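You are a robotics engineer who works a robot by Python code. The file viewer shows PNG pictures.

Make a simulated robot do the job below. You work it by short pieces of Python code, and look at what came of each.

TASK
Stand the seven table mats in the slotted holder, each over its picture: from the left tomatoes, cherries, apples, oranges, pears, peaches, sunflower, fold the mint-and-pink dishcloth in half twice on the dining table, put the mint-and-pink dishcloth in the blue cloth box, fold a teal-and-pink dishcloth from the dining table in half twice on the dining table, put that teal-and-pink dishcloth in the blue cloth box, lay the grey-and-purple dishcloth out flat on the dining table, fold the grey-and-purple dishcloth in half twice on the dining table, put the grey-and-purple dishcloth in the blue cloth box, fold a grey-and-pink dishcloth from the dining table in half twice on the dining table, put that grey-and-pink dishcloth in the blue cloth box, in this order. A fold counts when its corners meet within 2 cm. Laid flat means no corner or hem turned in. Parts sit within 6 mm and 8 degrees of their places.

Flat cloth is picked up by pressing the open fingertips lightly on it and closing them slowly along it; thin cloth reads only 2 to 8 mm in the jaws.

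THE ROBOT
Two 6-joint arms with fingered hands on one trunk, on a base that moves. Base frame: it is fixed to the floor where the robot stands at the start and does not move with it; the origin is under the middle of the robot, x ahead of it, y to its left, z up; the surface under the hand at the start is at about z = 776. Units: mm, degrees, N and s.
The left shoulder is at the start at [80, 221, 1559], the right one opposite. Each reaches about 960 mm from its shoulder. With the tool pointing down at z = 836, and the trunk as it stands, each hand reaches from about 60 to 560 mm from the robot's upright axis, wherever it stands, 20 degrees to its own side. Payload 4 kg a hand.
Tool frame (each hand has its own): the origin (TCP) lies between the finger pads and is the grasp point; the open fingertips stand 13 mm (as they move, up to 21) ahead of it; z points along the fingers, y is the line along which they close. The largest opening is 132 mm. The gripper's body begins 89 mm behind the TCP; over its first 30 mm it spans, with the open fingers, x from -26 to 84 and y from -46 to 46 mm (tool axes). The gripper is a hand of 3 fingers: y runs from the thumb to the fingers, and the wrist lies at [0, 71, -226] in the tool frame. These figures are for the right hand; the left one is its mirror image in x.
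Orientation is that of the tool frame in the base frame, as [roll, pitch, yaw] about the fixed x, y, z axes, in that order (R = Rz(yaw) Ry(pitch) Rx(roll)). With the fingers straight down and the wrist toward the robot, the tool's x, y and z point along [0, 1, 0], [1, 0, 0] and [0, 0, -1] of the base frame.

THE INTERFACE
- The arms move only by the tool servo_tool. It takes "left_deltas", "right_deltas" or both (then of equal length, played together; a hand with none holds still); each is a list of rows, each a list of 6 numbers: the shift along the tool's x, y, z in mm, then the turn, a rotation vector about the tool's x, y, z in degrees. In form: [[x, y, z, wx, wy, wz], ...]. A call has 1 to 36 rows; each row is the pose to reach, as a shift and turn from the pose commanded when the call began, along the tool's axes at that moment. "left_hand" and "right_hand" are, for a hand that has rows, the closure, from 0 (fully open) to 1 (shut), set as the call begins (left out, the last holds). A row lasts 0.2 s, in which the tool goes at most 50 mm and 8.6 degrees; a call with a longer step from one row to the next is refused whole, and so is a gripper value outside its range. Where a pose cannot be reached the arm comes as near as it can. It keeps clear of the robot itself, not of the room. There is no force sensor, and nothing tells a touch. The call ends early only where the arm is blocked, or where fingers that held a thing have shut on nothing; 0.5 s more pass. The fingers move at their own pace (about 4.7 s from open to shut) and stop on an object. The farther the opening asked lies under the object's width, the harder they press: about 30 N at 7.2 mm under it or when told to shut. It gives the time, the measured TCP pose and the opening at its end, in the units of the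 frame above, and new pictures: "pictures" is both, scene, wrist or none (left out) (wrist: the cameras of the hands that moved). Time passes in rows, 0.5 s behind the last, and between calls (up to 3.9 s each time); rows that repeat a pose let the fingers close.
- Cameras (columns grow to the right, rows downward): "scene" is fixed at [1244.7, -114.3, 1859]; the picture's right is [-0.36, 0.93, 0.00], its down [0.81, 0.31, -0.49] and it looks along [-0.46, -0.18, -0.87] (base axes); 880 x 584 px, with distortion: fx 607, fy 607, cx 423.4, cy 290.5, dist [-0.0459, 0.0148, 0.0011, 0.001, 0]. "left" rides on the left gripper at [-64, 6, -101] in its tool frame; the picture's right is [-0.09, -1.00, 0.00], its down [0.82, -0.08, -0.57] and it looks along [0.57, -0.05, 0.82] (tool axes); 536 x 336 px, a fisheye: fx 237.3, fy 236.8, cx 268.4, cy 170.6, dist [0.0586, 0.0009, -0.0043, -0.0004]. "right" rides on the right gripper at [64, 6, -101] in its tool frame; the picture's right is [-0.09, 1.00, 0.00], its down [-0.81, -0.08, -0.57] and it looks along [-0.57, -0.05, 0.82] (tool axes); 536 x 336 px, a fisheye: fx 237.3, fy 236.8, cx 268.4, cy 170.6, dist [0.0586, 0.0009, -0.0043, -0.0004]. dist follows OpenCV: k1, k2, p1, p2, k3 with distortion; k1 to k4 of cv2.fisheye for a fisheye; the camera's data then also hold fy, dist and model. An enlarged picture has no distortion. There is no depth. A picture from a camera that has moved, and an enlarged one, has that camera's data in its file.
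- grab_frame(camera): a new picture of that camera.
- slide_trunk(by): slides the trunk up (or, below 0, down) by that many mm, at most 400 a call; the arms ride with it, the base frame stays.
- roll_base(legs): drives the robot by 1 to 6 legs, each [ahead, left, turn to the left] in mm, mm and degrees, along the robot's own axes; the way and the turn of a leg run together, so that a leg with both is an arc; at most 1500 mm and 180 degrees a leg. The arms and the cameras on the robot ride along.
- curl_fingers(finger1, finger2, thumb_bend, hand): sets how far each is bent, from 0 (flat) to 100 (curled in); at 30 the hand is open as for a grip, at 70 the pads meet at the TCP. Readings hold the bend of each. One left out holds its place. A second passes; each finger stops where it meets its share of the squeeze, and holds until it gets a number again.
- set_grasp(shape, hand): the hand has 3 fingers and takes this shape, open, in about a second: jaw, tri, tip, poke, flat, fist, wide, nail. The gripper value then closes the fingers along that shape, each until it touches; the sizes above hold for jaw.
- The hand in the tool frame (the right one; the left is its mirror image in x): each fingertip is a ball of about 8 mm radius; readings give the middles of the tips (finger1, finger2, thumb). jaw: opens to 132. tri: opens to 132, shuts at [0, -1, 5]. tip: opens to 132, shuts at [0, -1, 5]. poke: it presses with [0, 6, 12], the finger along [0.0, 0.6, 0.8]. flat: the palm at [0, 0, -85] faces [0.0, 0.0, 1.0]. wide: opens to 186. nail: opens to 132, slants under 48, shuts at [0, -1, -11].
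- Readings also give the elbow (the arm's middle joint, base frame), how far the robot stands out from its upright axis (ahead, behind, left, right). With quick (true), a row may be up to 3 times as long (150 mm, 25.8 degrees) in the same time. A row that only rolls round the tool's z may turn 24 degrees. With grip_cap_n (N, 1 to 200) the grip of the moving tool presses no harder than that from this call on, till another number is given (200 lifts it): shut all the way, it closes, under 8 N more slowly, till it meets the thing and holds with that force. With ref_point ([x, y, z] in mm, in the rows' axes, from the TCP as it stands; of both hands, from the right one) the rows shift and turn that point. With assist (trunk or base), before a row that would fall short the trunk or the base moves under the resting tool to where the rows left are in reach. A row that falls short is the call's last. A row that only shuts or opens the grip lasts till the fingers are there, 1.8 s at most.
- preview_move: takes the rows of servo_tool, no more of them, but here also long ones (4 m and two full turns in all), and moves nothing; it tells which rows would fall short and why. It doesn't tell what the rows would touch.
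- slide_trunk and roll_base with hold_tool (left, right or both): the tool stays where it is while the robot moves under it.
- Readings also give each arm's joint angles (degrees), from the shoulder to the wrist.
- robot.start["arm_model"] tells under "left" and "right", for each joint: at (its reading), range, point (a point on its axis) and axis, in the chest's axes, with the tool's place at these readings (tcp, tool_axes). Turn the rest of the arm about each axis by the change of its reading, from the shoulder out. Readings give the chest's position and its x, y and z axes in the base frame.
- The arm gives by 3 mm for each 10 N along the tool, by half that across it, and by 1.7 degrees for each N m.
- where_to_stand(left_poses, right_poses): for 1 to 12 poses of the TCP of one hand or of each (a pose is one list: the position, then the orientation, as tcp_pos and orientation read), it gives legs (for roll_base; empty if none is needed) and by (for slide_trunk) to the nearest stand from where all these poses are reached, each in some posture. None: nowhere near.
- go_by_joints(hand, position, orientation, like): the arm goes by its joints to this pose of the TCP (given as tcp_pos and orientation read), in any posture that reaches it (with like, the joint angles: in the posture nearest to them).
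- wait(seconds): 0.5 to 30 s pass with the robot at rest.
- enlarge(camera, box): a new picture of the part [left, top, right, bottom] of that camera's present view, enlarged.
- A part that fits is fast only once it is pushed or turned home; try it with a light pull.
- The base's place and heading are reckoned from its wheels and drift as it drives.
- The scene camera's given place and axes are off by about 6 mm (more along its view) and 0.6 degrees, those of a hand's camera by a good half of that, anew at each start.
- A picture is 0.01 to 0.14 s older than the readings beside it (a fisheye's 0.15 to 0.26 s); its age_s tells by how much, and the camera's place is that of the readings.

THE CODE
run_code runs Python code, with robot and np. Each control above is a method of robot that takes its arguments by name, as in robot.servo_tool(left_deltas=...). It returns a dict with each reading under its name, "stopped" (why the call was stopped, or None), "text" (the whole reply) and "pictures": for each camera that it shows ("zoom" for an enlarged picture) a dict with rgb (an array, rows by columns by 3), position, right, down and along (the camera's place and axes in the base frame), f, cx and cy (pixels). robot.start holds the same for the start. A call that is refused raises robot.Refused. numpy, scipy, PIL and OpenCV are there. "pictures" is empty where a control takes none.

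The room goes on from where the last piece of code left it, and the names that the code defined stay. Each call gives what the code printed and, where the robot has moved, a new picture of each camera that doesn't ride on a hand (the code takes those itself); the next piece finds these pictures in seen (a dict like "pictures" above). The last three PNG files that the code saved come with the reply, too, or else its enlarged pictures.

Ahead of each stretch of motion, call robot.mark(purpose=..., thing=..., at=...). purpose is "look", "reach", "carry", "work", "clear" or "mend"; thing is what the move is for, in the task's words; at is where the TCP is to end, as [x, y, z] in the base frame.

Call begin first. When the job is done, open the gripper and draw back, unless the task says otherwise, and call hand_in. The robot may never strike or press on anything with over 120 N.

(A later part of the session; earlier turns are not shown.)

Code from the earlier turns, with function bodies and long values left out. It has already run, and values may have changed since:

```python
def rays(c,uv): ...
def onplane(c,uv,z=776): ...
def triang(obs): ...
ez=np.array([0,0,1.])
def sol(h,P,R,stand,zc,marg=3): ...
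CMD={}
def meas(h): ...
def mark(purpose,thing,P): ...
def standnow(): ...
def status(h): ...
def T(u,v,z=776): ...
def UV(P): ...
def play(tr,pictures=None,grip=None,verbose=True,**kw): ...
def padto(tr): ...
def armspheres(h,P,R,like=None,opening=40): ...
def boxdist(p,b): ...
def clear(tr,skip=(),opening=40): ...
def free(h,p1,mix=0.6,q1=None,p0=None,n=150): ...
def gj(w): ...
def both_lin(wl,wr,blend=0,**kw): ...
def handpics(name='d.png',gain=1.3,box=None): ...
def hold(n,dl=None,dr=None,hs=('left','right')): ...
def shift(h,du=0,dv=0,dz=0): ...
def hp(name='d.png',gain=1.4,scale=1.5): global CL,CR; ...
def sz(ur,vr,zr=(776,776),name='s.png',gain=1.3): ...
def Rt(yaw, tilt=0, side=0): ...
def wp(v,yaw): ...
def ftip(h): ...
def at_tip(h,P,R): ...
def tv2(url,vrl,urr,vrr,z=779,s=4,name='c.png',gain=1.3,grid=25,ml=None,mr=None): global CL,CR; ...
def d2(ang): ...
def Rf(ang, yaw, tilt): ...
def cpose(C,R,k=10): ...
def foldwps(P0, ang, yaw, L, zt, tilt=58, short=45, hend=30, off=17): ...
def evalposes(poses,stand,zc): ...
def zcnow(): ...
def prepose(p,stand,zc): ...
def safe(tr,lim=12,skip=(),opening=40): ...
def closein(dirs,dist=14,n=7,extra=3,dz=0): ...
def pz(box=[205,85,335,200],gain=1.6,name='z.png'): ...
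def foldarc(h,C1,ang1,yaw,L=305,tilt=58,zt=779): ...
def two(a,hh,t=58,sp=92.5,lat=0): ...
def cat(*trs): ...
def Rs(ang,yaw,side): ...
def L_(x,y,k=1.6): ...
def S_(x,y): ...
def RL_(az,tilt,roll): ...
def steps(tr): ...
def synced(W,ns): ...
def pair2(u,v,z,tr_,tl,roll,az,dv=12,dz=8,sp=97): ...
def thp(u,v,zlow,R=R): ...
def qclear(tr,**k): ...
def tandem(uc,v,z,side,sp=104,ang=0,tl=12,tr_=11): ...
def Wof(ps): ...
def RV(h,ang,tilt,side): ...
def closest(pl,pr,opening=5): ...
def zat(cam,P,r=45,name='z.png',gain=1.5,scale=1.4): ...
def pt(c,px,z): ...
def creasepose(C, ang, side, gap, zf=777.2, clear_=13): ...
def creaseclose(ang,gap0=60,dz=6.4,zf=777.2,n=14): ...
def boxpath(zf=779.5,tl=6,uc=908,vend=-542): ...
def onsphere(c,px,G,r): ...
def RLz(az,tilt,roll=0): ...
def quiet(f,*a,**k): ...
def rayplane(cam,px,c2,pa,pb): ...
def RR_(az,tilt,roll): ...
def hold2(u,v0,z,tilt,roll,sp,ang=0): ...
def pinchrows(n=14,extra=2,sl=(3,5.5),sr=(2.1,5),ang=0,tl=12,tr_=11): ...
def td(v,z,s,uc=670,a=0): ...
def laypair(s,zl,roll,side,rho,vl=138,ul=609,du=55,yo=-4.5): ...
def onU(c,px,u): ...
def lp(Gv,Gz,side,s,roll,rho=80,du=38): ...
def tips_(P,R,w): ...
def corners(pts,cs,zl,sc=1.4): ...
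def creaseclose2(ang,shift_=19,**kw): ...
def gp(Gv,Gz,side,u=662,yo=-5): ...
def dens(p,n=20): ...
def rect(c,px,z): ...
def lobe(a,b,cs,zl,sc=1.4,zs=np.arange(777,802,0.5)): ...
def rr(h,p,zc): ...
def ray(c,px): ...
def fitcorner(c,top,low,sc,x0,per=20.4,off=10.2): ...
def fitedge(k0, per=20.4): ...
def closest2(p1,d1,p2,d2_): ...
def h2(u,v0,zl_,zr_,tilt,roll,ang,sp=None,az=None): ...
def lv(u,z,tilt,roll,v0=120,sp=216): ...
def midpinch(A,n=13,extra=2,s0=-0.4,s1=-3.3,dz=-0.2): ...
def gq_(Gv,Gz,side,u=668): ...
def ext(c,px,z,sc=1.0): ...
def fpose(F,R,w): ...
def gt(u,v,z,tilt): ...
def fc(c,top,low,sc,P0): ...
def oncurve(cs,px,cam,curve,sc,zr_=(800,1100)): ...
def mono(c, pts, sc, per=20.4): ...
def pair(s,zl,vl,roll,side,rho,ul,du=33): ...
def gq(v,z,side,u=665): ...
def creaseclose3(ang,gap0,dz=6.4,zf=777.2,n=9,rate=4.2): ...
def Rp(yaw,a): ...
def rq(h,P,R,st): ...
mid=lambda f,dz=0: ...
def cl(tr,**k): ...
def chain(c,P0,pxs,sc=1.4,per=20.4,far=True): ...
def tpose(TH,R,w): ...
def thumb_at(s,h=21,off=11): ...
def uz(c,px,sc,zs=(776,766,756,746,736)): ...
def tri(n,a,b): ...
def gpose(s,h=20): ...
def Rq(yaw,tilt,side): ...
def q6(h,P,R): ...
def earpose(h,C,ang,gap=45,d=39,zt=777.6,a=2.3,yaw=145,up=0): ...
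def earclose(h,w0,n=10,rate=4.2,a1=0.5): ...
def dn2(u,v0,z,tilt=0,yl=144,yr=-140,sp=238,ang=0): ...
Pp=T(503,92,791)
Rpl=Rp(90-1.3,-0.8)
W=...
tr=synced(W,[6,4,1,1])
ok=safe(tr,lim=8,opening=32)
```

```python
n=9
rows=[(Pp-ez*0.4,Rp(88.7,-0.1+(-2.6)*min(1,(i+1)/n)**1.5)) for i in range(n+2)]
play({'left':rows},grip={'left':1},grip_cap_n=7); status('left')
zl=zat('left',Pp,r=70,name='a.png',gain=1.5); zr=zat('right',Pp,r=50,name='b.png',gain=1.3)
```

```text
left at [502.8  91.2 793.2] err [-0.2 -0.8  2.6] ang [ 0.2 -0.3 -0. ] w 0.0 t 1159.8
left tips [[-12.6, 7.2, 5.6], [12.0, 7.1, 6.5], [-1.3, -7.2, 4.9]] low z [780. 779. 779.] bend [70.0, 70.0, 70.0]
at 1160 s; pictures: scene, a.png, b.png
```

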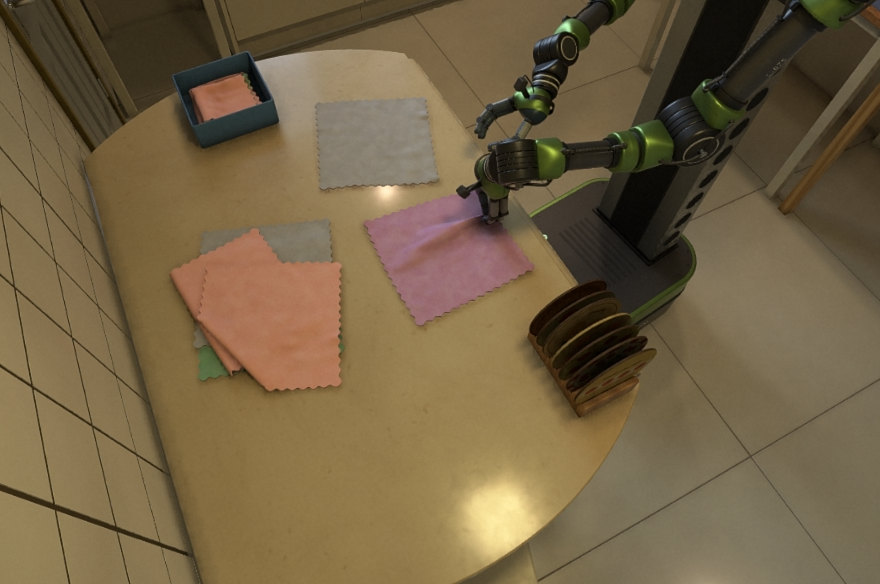

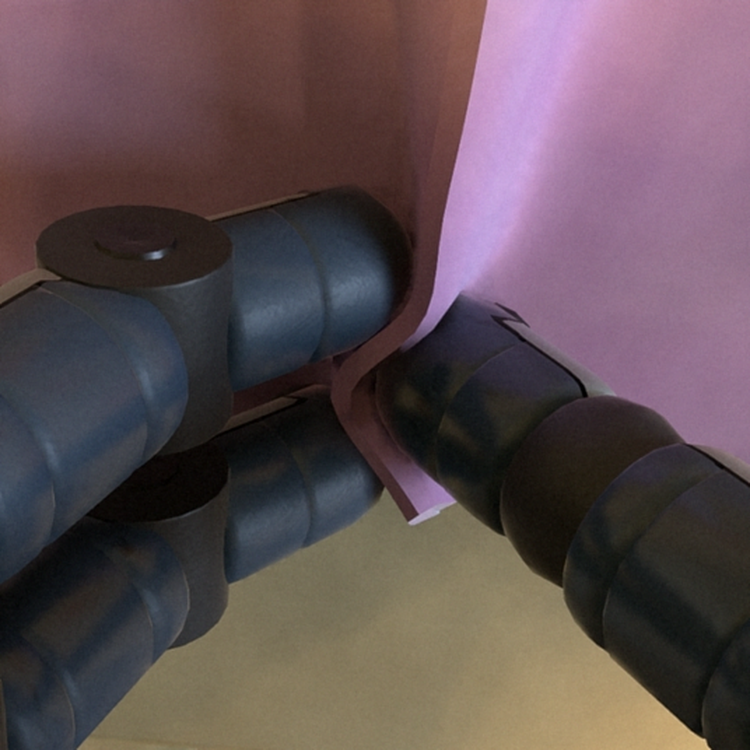

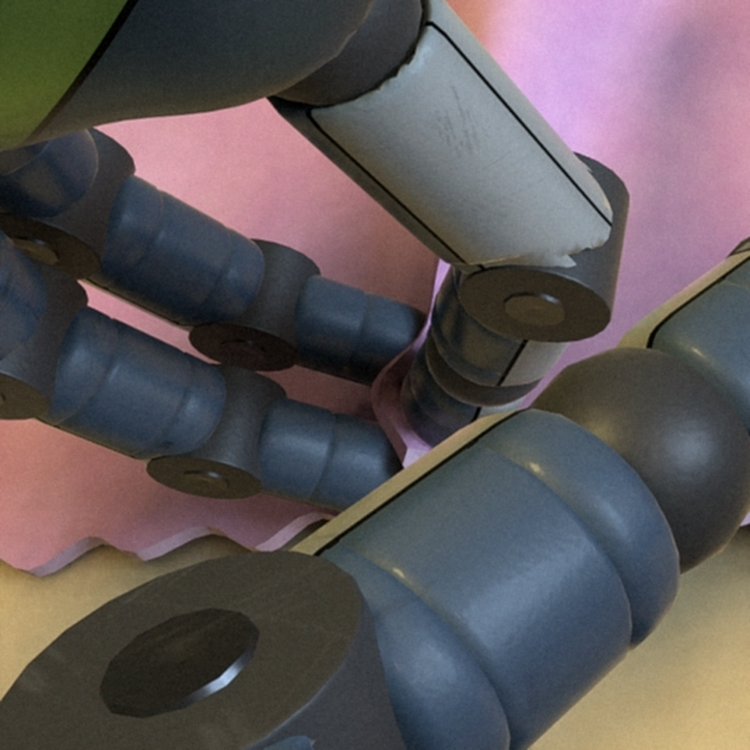

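```python
W={'left':[(T(505,90,850),Rp(89,-1)),(T(515,86,925),Rt(90,8,0))],'right':[(T(446,-20,884),RR_(0,64,0)),(T(440,45,858),RR_(0,68,0))]}
tr=synced(W,[3,4]); ok=safe(tr,lim=8,opening=32); print(ok)
if ok:
    mark('work','grey-and-purple dishcloth',T(515,86,925)); play(tr,grip_cap_n=10)
```

```text
clear: {'table left': 46, 'arms': 49}
True
left at [514.1  85.6 925.6] err [-0.9 -0.4  0.6] ang [0.1 0.1 0.2] w 0.0 t 1162.3
right at [439.9  43.9 858.3] err [-0.1 -1.1  0.3] ang [0.2 0.2 0. ] w 31.2 t 1162.3
at 1162 s; pictures: scene
```

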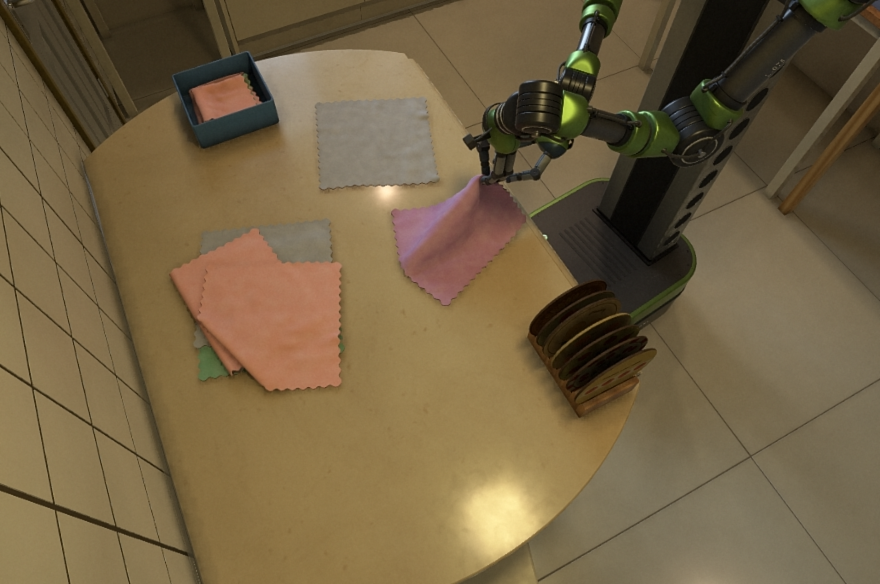

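```python
hp('a.png'); zr=zat('right',T(500,70,850),r=80,name='b.png',gain=1.3)
cs=sz((470,600),(10,160),(780,900),'c.png')
```

```text
at 1163 s; pictures: a.png, b.png, c.png
```

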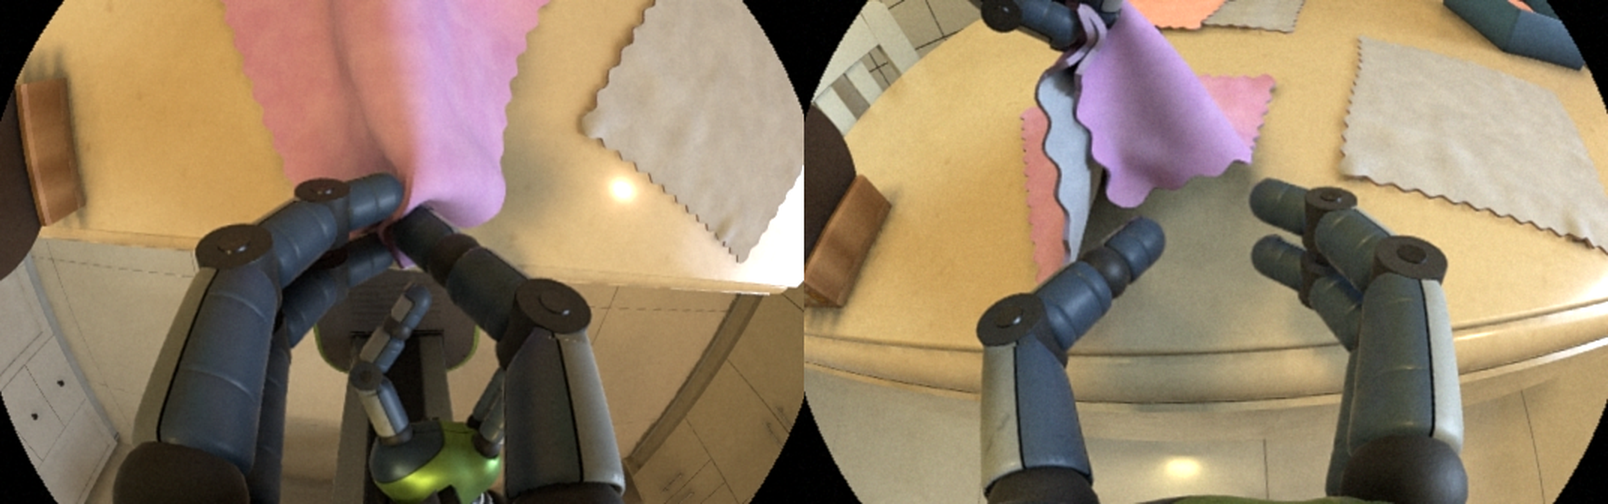

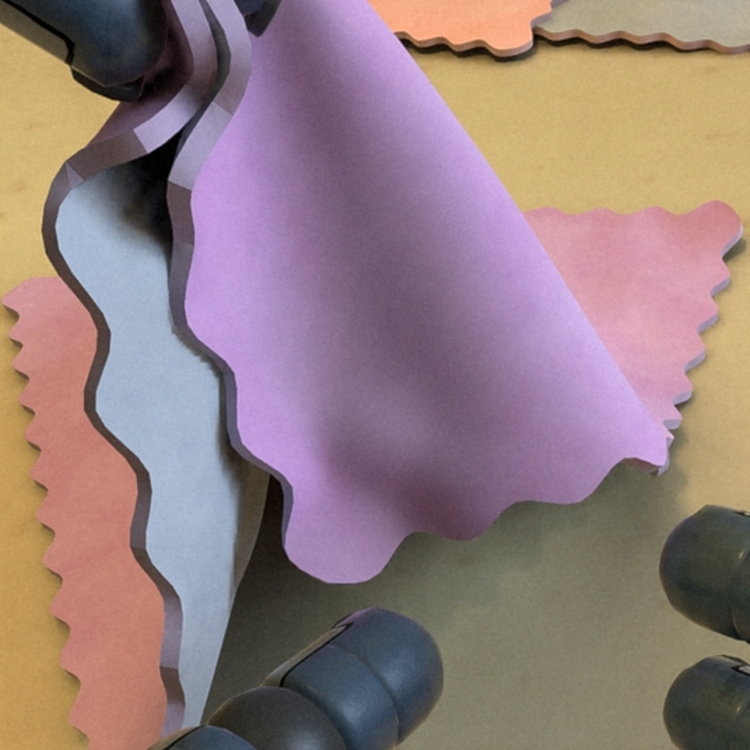

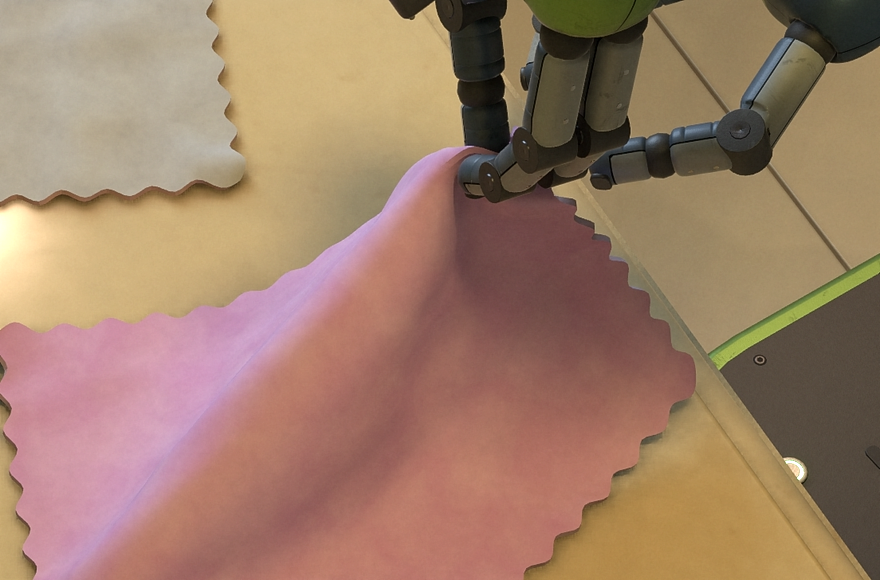

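```python
fc(zr,[(288,552),(230,432),(175,320)],[(362,583),(470,540),(578,501)],1.4,T(490,70,830))
zl=zat('left',T(500,70,850),r=70,name='a.png',gain=1.3)
P,res=triang([(zr,(160/1.4,700/1.4)),(cs,(690,368))]); print(UV(P),res)
print(UV(np.ravel(onplane(cs,np.array([695,385.]),780))),UV(zr['position']))
```

```text
(np.float64(1.74), [474.0, 90.0, 836.0], [0.6, 0.28, 0.75], [0.18, -0.96, 0.22], -79)
(np.float64(30.07), [548.0, 114.0, 772.0], [0.31, 0.23, 0.92], [0.04, -0.97, 0.23], -87)
(np.float64(50.76), [660.0, 153.0, 665.0], [0.43, 0.26, 0.87], [0.18, -0.96, 0.2], -80)
(np.float64(54.79), [692.0, 159.0, 631.0], [0.44, 0.31, 0.84], [0.22, -0.95, 0.24], -77)
[457.4 137.  816.2] [np.float64(16.6032284009955), np.float64(16.60322840099553)]
[430.3 137.3 780. ] [367.2  39.4 958.6]
at 1163 s; pictures: a.png
```

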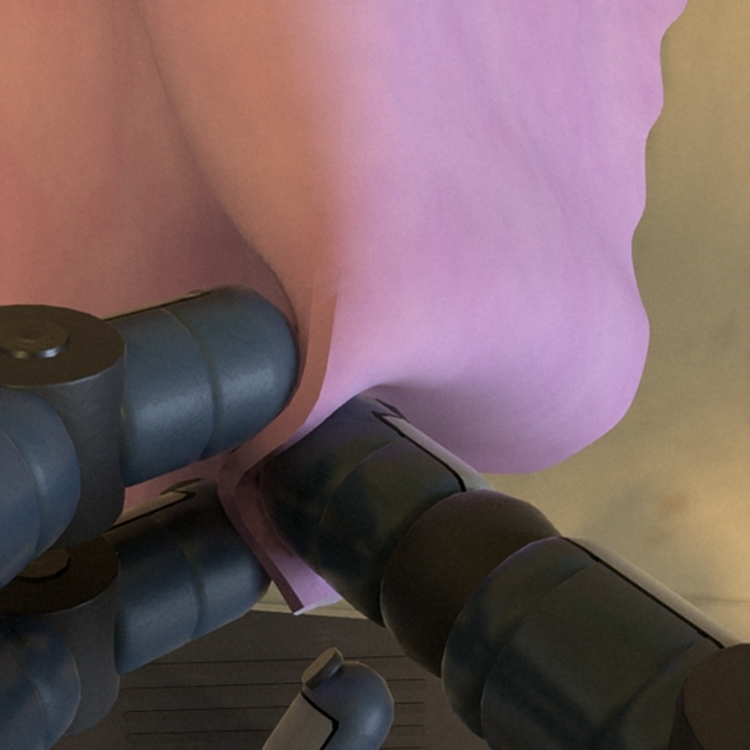

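```python
for vv in (0,-15):
    W={'left':[(T(520,vv,922),Rt(112,8,0))],'right':[(T(432,vv-22,852),RR_(-14,68,25))]}
    tr=synced(W,[5]); print(vv,safe(tr,lim=8,opening=32),safe({'left':W['left'],'right':[(T(495,vv-25,850),RR_(-14,68,25))]}))
```

```text
clear: {}
clear: {'table right': 58, 'arms': 30}
0 True True
clear: {}
clear: {'table right': 58, 'arms': 30}
-15 True True
at 1163 s; pictures: none, as the robot has not moved
```

```python
W={'left':[(T(520,-10,920),Rt(112,8,0))],'right':[(T(428,-32,852),RR_(-14,68,20))]}
tr=synced(W,[5])
if safe(tr,lim=8,opening=32): play(tr)
```

```text
clear: {}
left at [519.6 -10.3 920.5] err [-0.4 -0.3  0.5] ang [-0.   0.   0.1] w 0.0 t 1164.2
right at [427.4 -32.7 852.5] err [-0.6 -0.7  0.5] ang [ 0.1  0.  -0.2] w 31.2 t 1164.2
at 1164 s; pictures: scene
```

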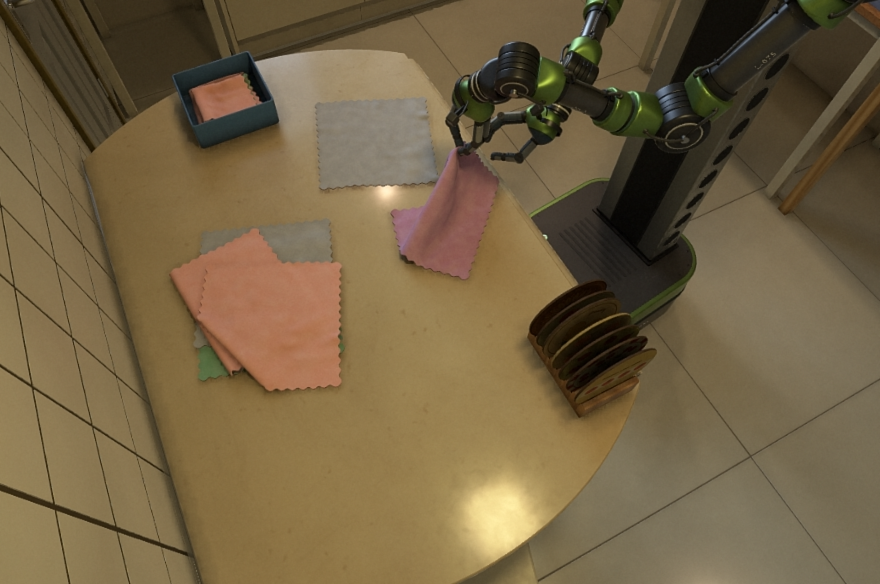

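```python
hp('a.png'); zr=zat('right',T(495,-20,850),r=80,name='b.png',gain=1.3)
cs=sz((460,600),(-80,90),(780,900),'c.png')
```

```text
at 1164 s; pictures: a.png, b.png, c.png
```

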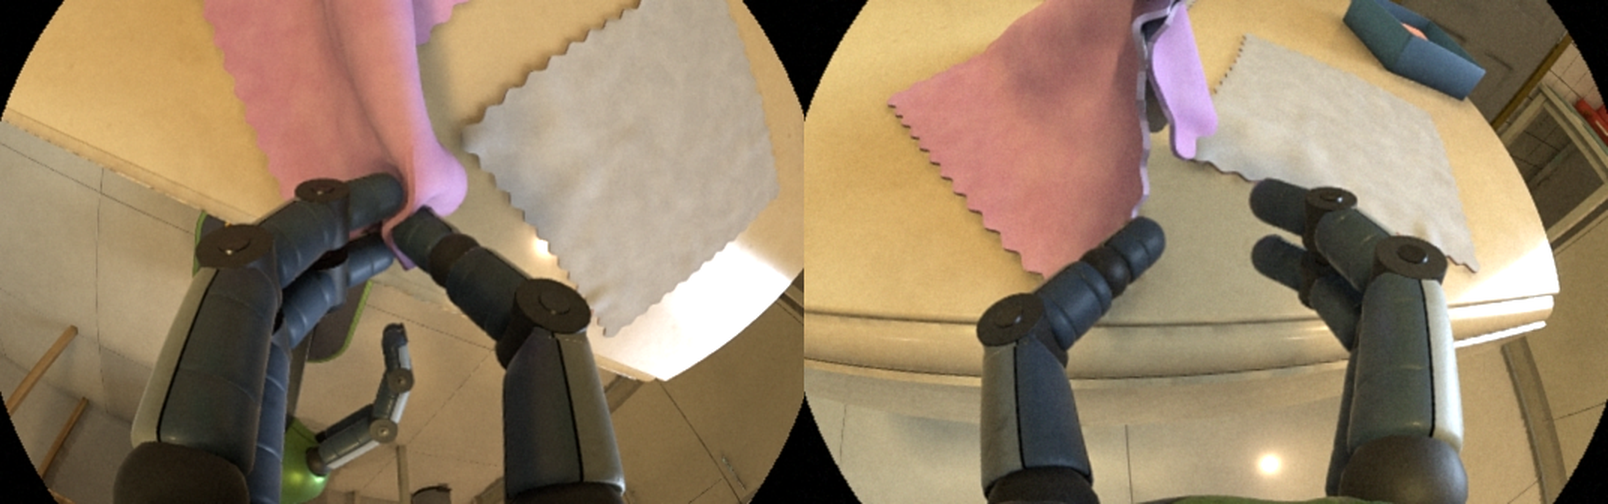

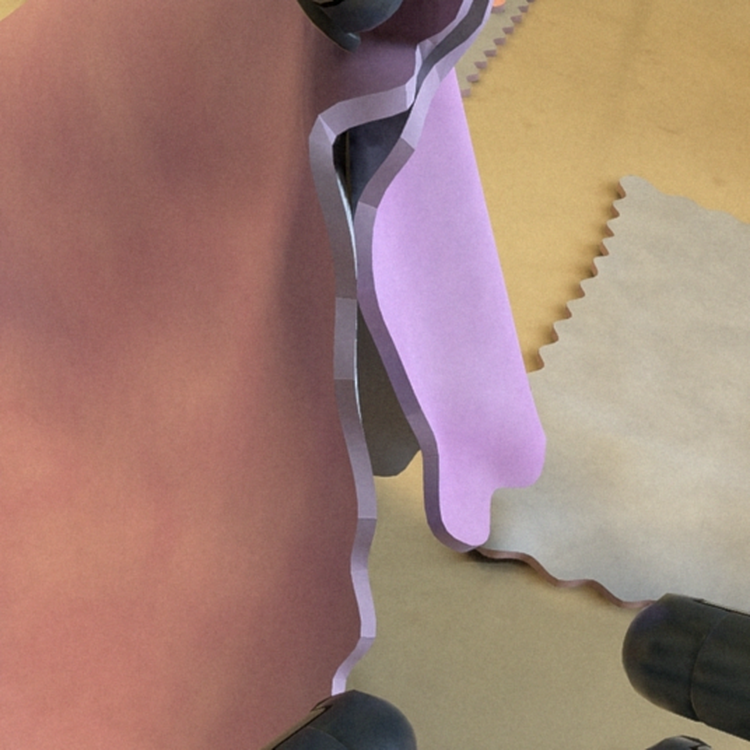

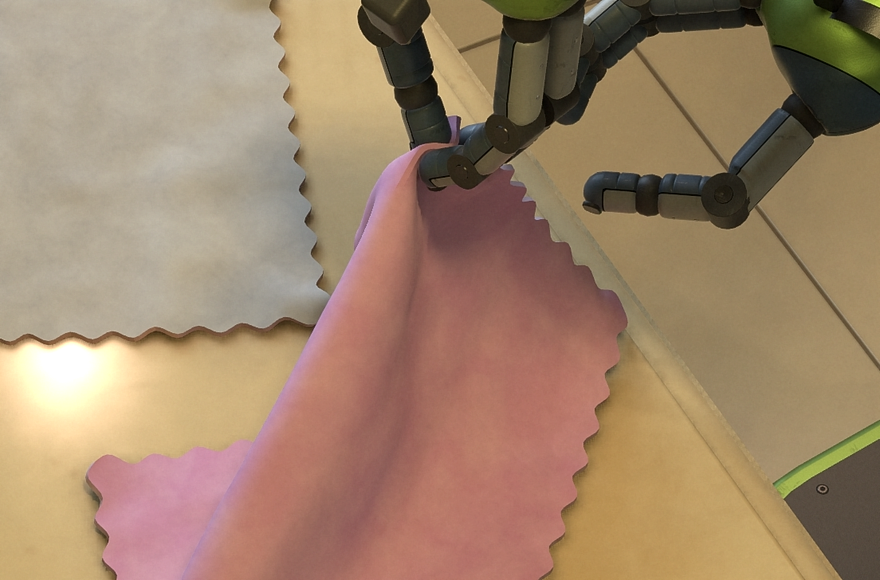

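```python
o=np.array(zr['position']); print(UV(o))
Pr_,res=triang([(zr,(478/1.4,10/1.4)),(cs,(457,120))]); print('ridge end',UV(Pr_).round(0),res)
for px in [(450,548),(432,500),(428,440),(365,290),(366,205),(540,480)]:
    d=rays(zr,(px[0]/1.4,px[1]/1.4))[0]
    print(px,[(UV(o+d*t).round(0).tolist(),round(np.linalg.norm(o+d*t-Pr_))) for t in (170,185,200,215)])
for a,b in [((372,640),(565,243)),((368,520),(540,216)),((345,380),(526,192))]:
    P,res=triang([(zr,(a[0]/1.4,a[1]/1.4)),(cs,b)]); print('wall',UV(P).round(1),np.round(res,1))
zl=zat('left',T(500,-30,840),r=60,name='a.png',gain=1.3)
```

```text
[360.5   2.7 950.7]
ridge end [506. -23. 909.] [np.float64(0.5359826800970676), np.float64(0.5359826800970643)]
(450, 548) [([483.0, -29.0, 837.0], 76), ([493.0, -32.0, 827.0], 84), ([504.0, -35.0, 817.0], 93), ([515.0, -38.0, 807.0], 104)]
(432, 500) [([489.0, -25.0, 843.0], 69), ([500.0, -28.0, 833.0], 76), ([511.0, -30.0, 824.0], 86), ([523.0, -33.0, 814.0], 97)]
(428, 440) [([495.0, -24.0, 850.0], 60), ([507.0, -26.0, 842.0], 68), ([519.0, -29.0, 833.0], 78), ([531.0, -31.0, 824.0], 89)]
(365, 290) [([508.0, -12.0, 868.0], 42), ([521.0, -13.0, 861.0], 52), ([534.0, -14.0, 854.0], 63), ([548.0, -16.0, 846.0], 76)]
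(366, 205) [([514.0, -11.0, 879.0], 33), ([527.0, -12.0, 872.0], 44), ([541.0, -14.0, 866.0], 56), ([554.0, -15.0, 860.0], 70)]
(540, 480) [([489.0, -45.0, 850.0], 65), ([500.0, -49.0, 841.0], 73), ([511.0, -53.0, 832.0], 83), ([523.0, -57.0, 823.0], 94)]
wall [458.7  -8.2 831.7] [6.8 6.8]
wall [470.   -9.1 850.6] [3.4 3.4]
wall [478.8  -6.3 870.4] [1.1 1.1]
at 1164 s; pictures: a.png
```

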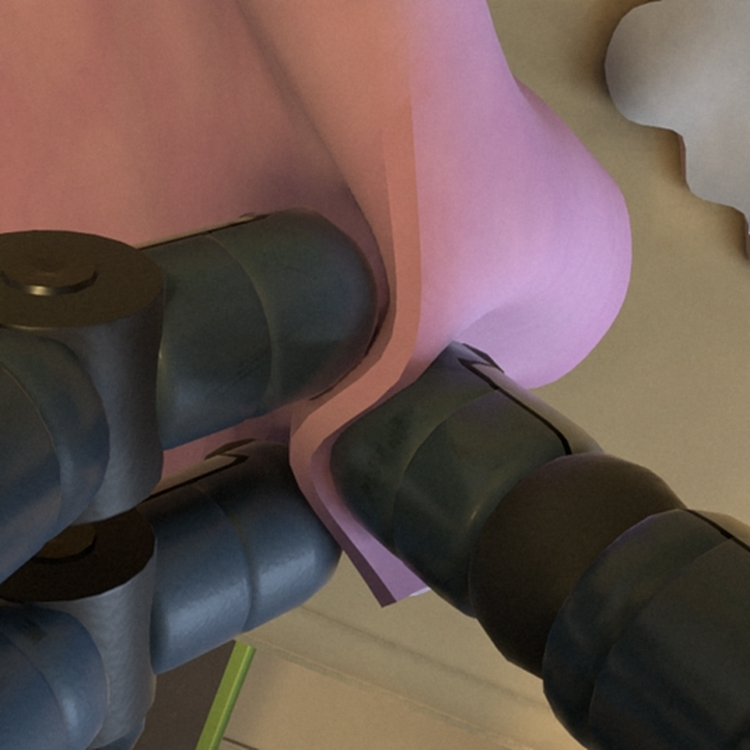

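```python
W={'left':[(T(545,0,1010),Rt(108,16,0))],'right':[(T(412,-22,862),RR_(0,68,5))]}
tr=synced(W,[5])
if safe(tr,lim=8,opening=32): play(tr)
```

```text
clear: {}
left at [ 544.7   -0.  1010.3] err [-0.3 -0.   0.3] ang [ 0.2 -0.2  0.1] w 0.0 t 1165.8
right at [412.  -22.7 861.9] err [-0.  -0.7 -0.1] ang [-0.1 -0.   0.2] w 31.2 t 1165.8
at 1166 s; pictures: scene
```

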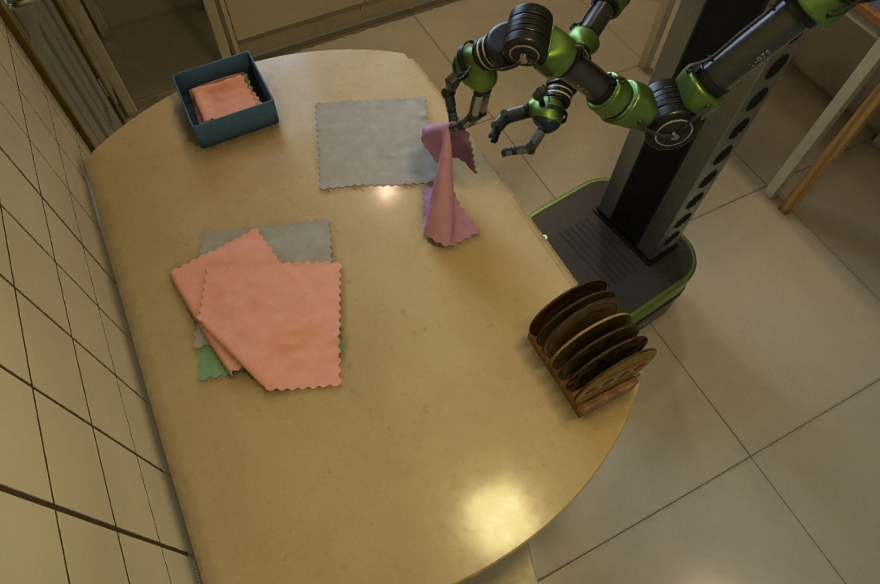

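```python
hp('a.png'); zr=zat('right',T(480,15,850),r=80,name='b.png',gain=1.3)
cs=sz((440,560),(-40,90),(790,900),'c.png')
```

```text
at 1168 s; pictures: a.png, b.png, c.png
```

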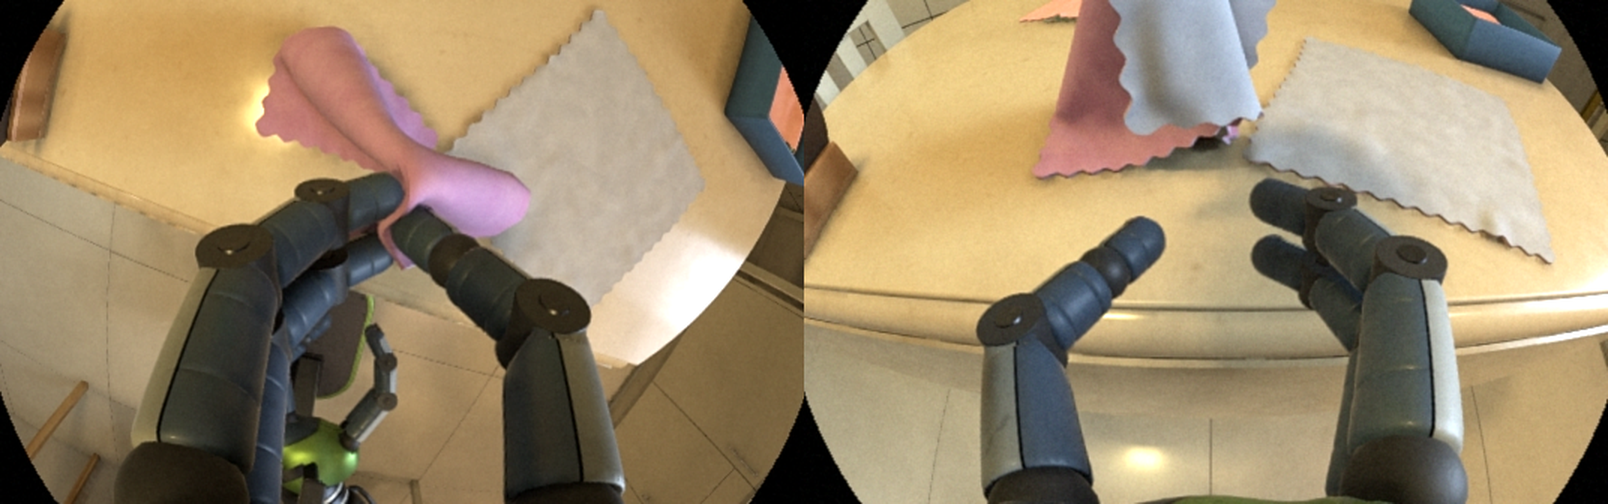

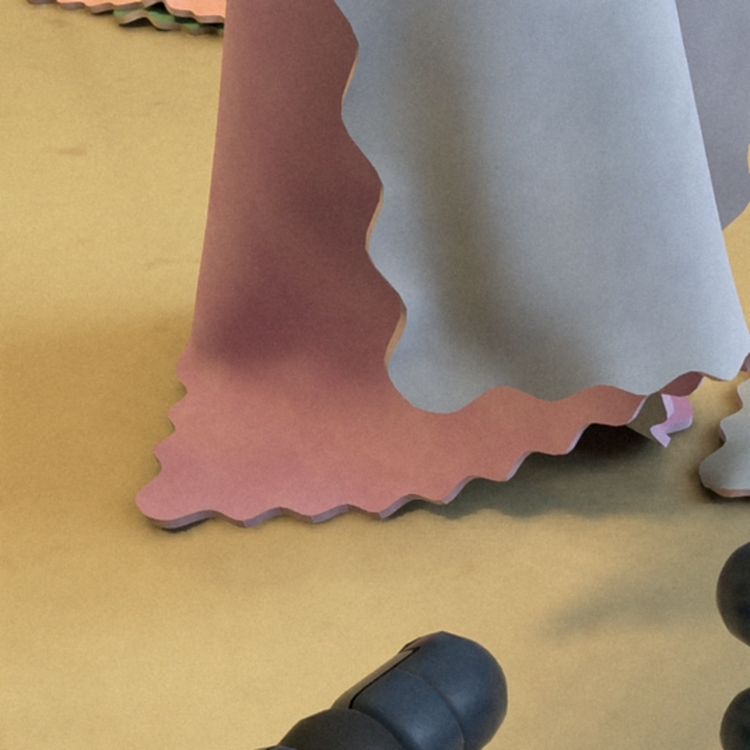

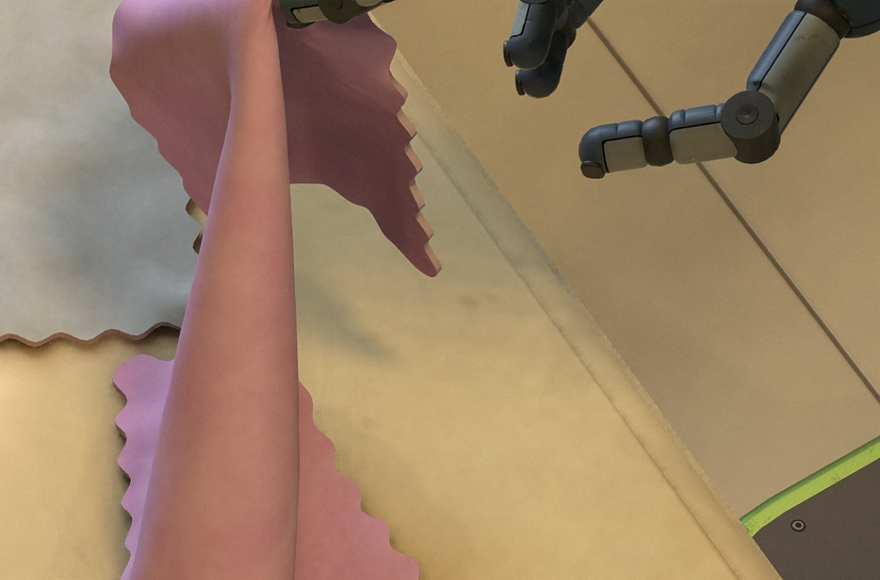

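```python
for a,b in [((387,368),(439,267)),((367,245),(433,233)),((342,110),(424,202))]:
    P,res=triang([(zr,(a[0]/1.4,a[1]/1.4)),(cs,b)]); print(UV(P).round(1),np.round(res,1))
fc(zr,[(387,368),(367,245),(342,110)],[(440,413),(555,400),(645,395)],1.4,T(505,0,835))
print(UV(meas('left')[0]),UV(meas('right')[0]))
```

```text
[495.6  22.5 855.2] [0.7 0.7]
[500.5  22.5 876.5] [0.2 0.2]
[506.   22.9 895.8] [0.3 0.3]
(np.float64(2.41), [486.0, 21.0, 851.0], [0.14, -0.03, 0.99], [0.21, -0.98, -0.06], -78)
(np.float64(2.43), [487.0, 21.0, 849.0], [0.51, 0.07, 0.86], [0.2, -0.98, -0.04], -79)
(np.float64(22.23), [558.0, 34.0, 808.0], [0.23, 0.06, 0.97], [-0.15, -0.98, 0.1], -98)
(np.float64(43.73), [687.0, 58.0, 722.0], [0.35, 0.08, 0.93], [-0.05, -0.99, 0.1], -93)
[ 544.7   -0.  1010.3] [412.  -22.7 861.9]
at 1168 s; pictures: none, as the robot has not moved
```

```python
zc=zcnow()
for az in (-20,-30,-40,-50):
  for t,r in ((68,0),(68,20),(58,20),(50,0)):
    p=(T(495,5,865),RR_(az,t,r)); q=rq('right',(495,5,865),p[1],standnow())
    o=cl({'left':[CMD['left']],'right':[p]}) if q else None
    print(az,t,r,q,None if o is None else (round(o['arms']),round(o['col right'])))
print([ (y,q6('left',(545,0,1010),Rt(y,16,0))) for y in (108,130,145,160)])
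```

```text
-20 68 0 [-35, -16, 104, -51, -23, 159] (76, 75)
-20 68 20 [-33, -16, 107, -25, -34, 119] (66, 72)
-20 58 20 [-30, -14, 111, -9, -44, 109] (49, 66)
-20 50 0 [-28, -14, 112, -10, -38, 130] (43, 65)
-30 68 0 None None
-30 68 20 [-38, -11, 104, -40, -43, 138] (40, 72)
-30 58 20 [-34, -10, 108, -24, -49, 128] (31, 69)
-30 50 0 [-33, -11, 109, -28, -43, 151] (35, 68)
-40 68 0 None None
-40 68 20 [-41, -6, 99, -49, -52, 150] (20, 73)
-40 58 20 [-37, -6, 104, -34, -55, 143] (10, 73)
-40 50 0 [-36, -7, 106, -40, -51, 165] (13, 72)
-50 68 0 None None
-50 68 20 [-43, -1, 93, -55, -61, 159] (11, 80)
-50 58 20 [-39, -2, 99, -42, -62, 154] (-1, 80)
-50 50 0 None None
[(108, [-85, 134]), (130, [-76, 155]), (145, [-73, 170]), (160, [-72, -173])]
at 1168 s; pictures: none, as the robot has not moved
```

```python
W={'left':[(T(548,16,1012),Rt(132,16,0))],'right':[(T(440,42,868),RR_(-28,68,16))]}
tr=synced(W,[5])
if safe(tr,lim=8,opening=32):
    mark('reach','grey-and-purple dishcloth',T(500,5,865)); play(tr)
```

```text
clear: {'arms': 7}
at 1168 s; pictures: none, as the robot has not moved
```

```python
hp('a.png'); zr=zat('right',T(498,10,865),r=70,name='b.png',gain=1.3)
cs=sz((460,540),(-20,60),(830,900),'c.png')
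```

```text
at 1168 s; pictures: a.png, b.png, c.png
```

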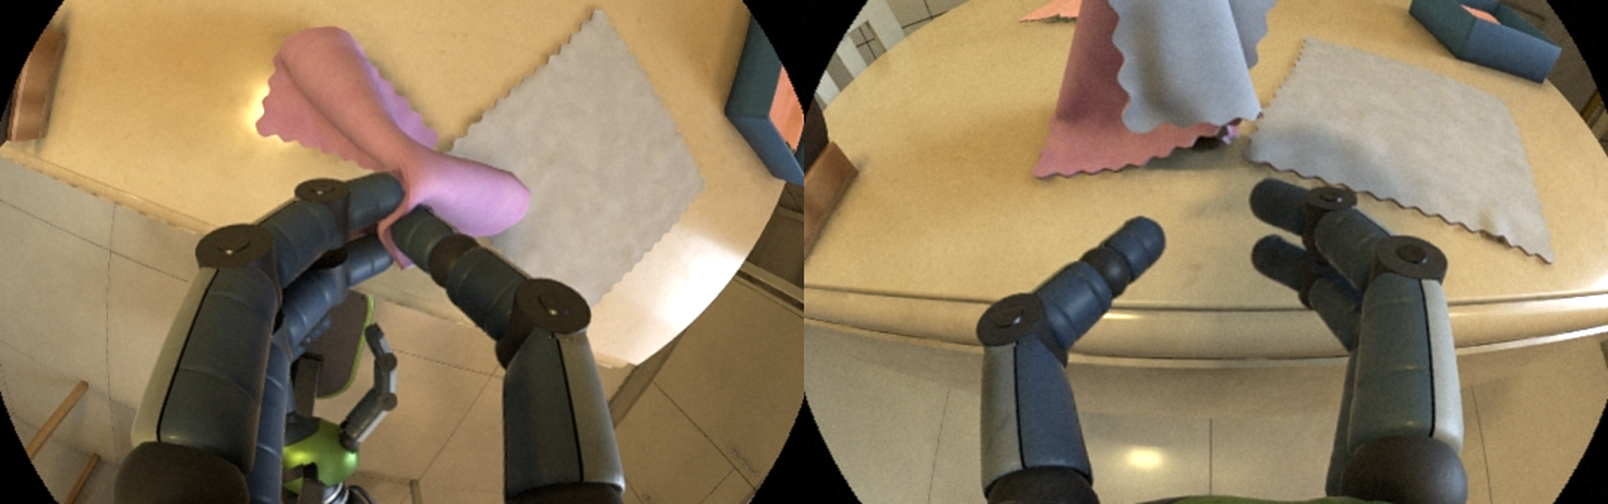

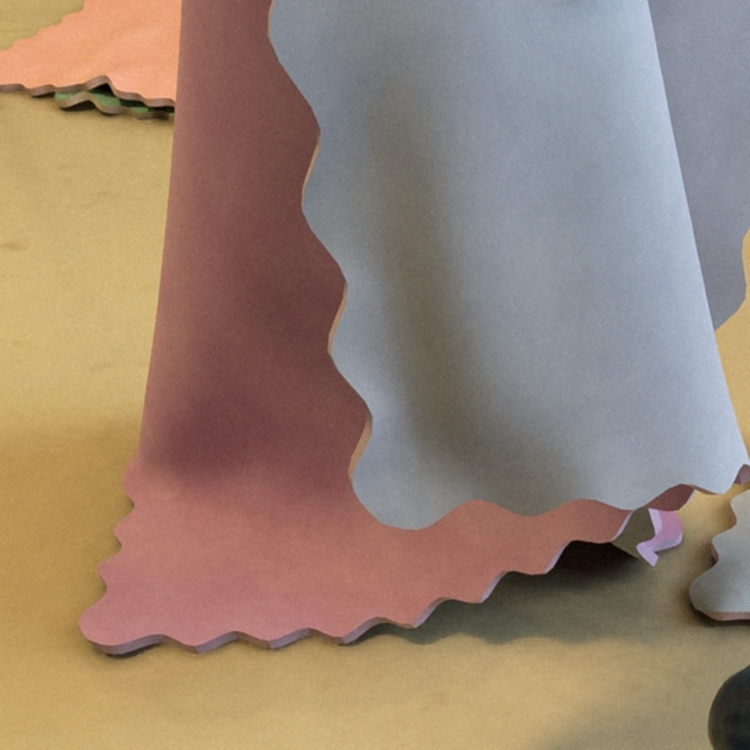

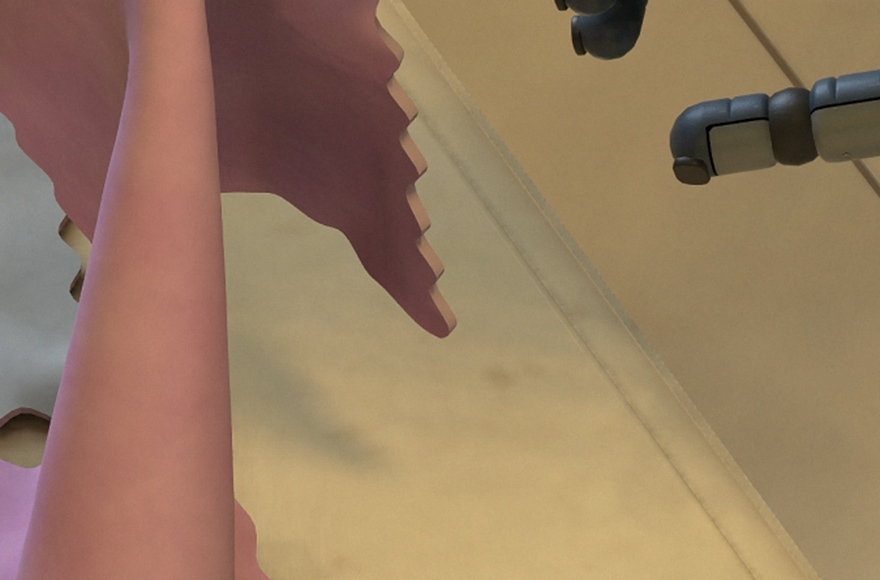

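```python
for Pl,tl in (((575,0,1012),16),((575,0,1012),6),((590,-10,1012),16),((560,-5,1012),6)):
    A_=np.array(Pl)+np.array([-56.6,-1.6,-144])
    for az,t in ((-28,70),(-28,76)):
        W={'left':[(T(*Pl),Rt(132,tl,0))],'right':[(T(*(A_+np.array([-45,30,0]))),RR_(az,t,16))]}
        g={'left':W['left'],'right':[(T(*(A_+np.array([10,-16,0]))),RR_(az,t,16))]}
        okk=all(sol(h,*W[h][0],standnow(),zc) is not None for h in W)
        print(Pl,tl,az,t,okk,okk and (round(cl(synced(W,[5]))['arms']),round(cl(g)['arms'])))
```

```text
(575, 0, 1012) 16 -28 70 True (21, 52)
(575, 0, 1012) 16 -28 76 True (28, 63)
(575, 0, 1012) 6 -28 70 True (19, 55)
(575, 0, 1012) 6 -28 76 True (30, 67)
(590, -10, 1012) 16 -28 70 True (29, 52)
(590, -10, 1012) 16 -28 76 True (37, 63)
(560, -5, 1012) 6 -28 70 True (17, 55)
(560, -5, 1012) 6 -28 76 True (28, 67)
at 1168 s; pictures: none, as the robot has not moved
```

```python
W={'left':[(T(575,2,1012),Rt(132,16,0))],'right':[(T(468,30,870),RR_(-28,75,16))]}
tr=synced(W,[5])
if safe(tr,lim=8,opening=32):
    mark('reach','grey-and-purple dishcloth',T(528,-16,866)); play(tr)
```

```text
clear: {'arms': 22}
left at [ 574.5    2.6 1012.5] err [-0.5  0.6  0.5] ang [ 0.2 -0.2  0.1] w 0.0 t 1169.6
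right at [467.1  29.6 870. ] err [-0.9 -0.4  0. ] ang [-0.   0.1 -0.1] w 31.4 t 1169.6
at 1170 s; pictures: scene
```

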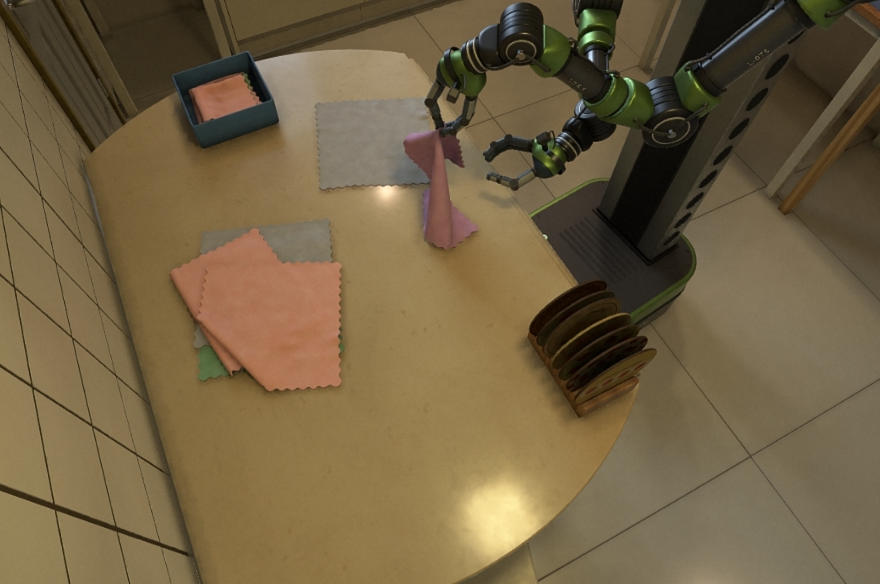

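```python
hp('a.png'); zr=zat('right',T(525,-8,865),r=70,name='b.png',gain=1.3)
cs=sz((485,565),(-40,40),(830,900),'c.png')
```

```text
at 1170 s; pictures: a.png, b.png, c.png
```

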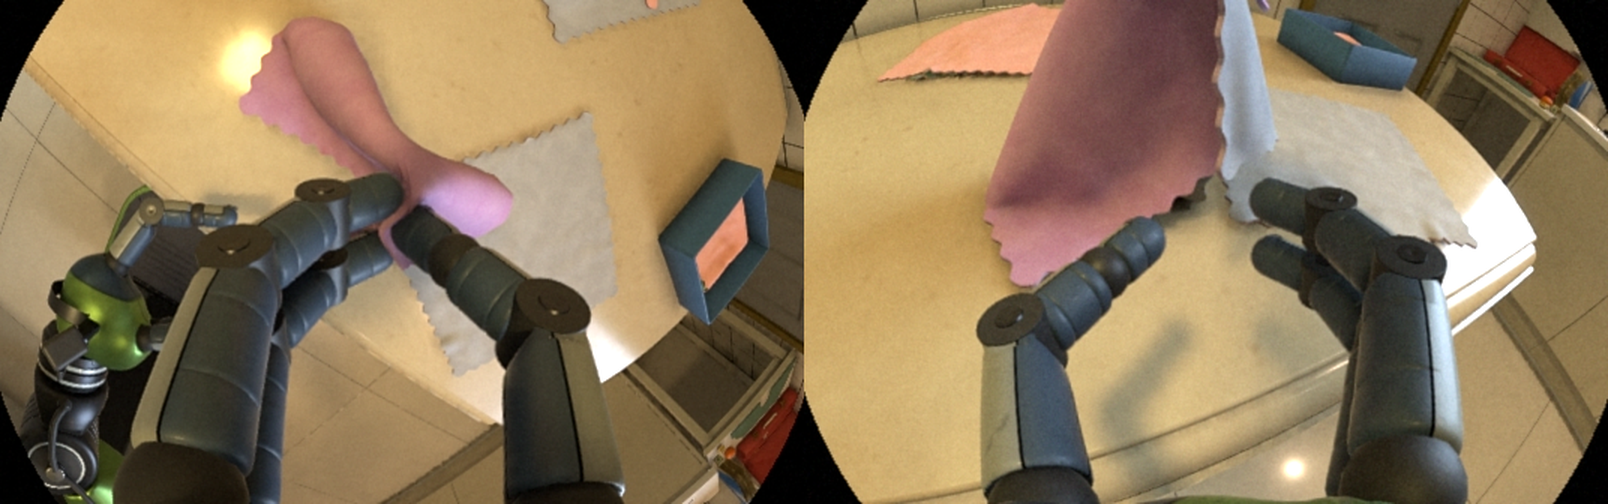

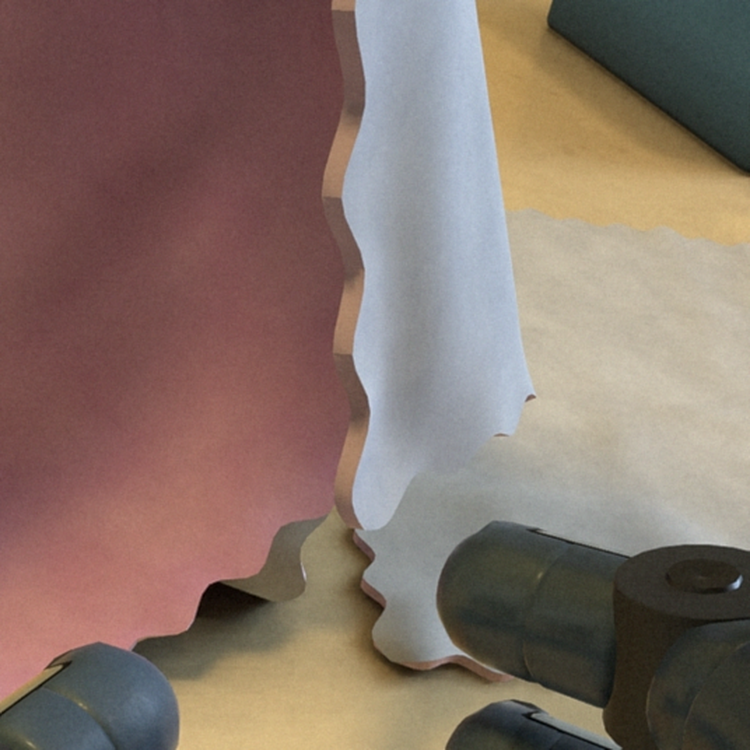

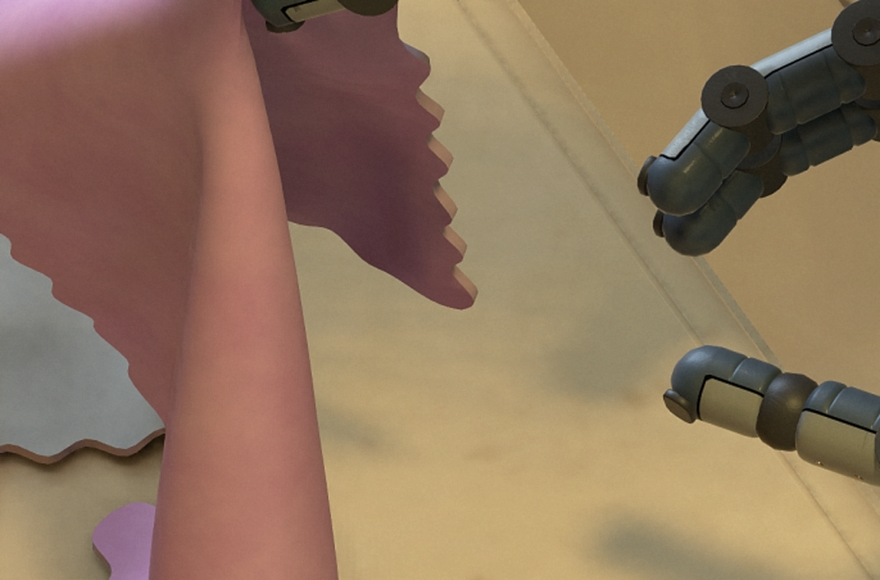

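```python
Pt=[]
for a,b in [((343,503),(476,294)),((343,353),(465,249)),((332,196),(455,210))]:
    P,res=triang([(zr,(a[0]/1.4,a[1]/1.4)),(cs,b)]); Pt.append(UV(P)); print(UV(P).round(1),np.round(res,1))
Pt=np.array(Pt); an=Pt[2]-Pt[0]; an/=np.linalg.norm(an); Cn=Pt[0]-an*10.2
o=np.array(zr['position'])
for px in [(385,525),(452,472),(508,436)]:
    d=rays(zr,(px[0]/1.4,px[1]/1.4))[0]; a_=T(*(Cn+an))-T(*Cn); t=((T(*Cn)-o)@a_)/(d@a_); P=UV(o+d*t); print('low',P.round(1),round(np.linalg.norm(P-Cn)))
print(Cn,an)
```

```text
[514.3  -0.3 858.9] [0.7 0.7]
[520.3   2.1 880.6] [0.3 0.3]
[526.1   5.4 899.7] [0.4 0.4]
low [518.8 -12.3 848.6] 13
low [530.3 -32.6 848.1] 36
low [538.2 -49.9 848.3] 55
[511.6  -1.7 849.2] [0.3 0.1 1. ]
at 1170 s; pictures: none, as the robot has not moved
```

```python
bn=np.array([0.5,-0.86,-0.02]); Rg=RR_(-35,74,12)
def gpose(s,h=20): return (T(*(Cn+an*h+bn*s))-Rg[:,2]*5,Rg)
tr=synced({'right':[gpose(-25),gpose(21)]},[3,4]); tr['left']=[CMD['left']]*len(tr['right'])
ok=safe(tr,lim=8,opening=32); print(ok,tips_(*gpose(21),31))
if ok:
    play({'right':tr['right']})
    zr=zat('right',gpose(21)[0],r=70,name='b.png',gain=1.3); cs=sz((485,565),(-40,40),(830,900),'c.png')
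```

```text
clear: {'arms': 19}
True [array([519.5, -36.5, 883.8]), array([511.4, -36.9, 861.2]), array([539.3,   3.9, 863.2])]
right at [522.9 -14.8 869.9] err [-0.7 -0.4  0.7] ang [0.1 0.1 0.1] w 31.4 t 1171.5
at 1172 s; pictures: scene, b.png, c.png
```

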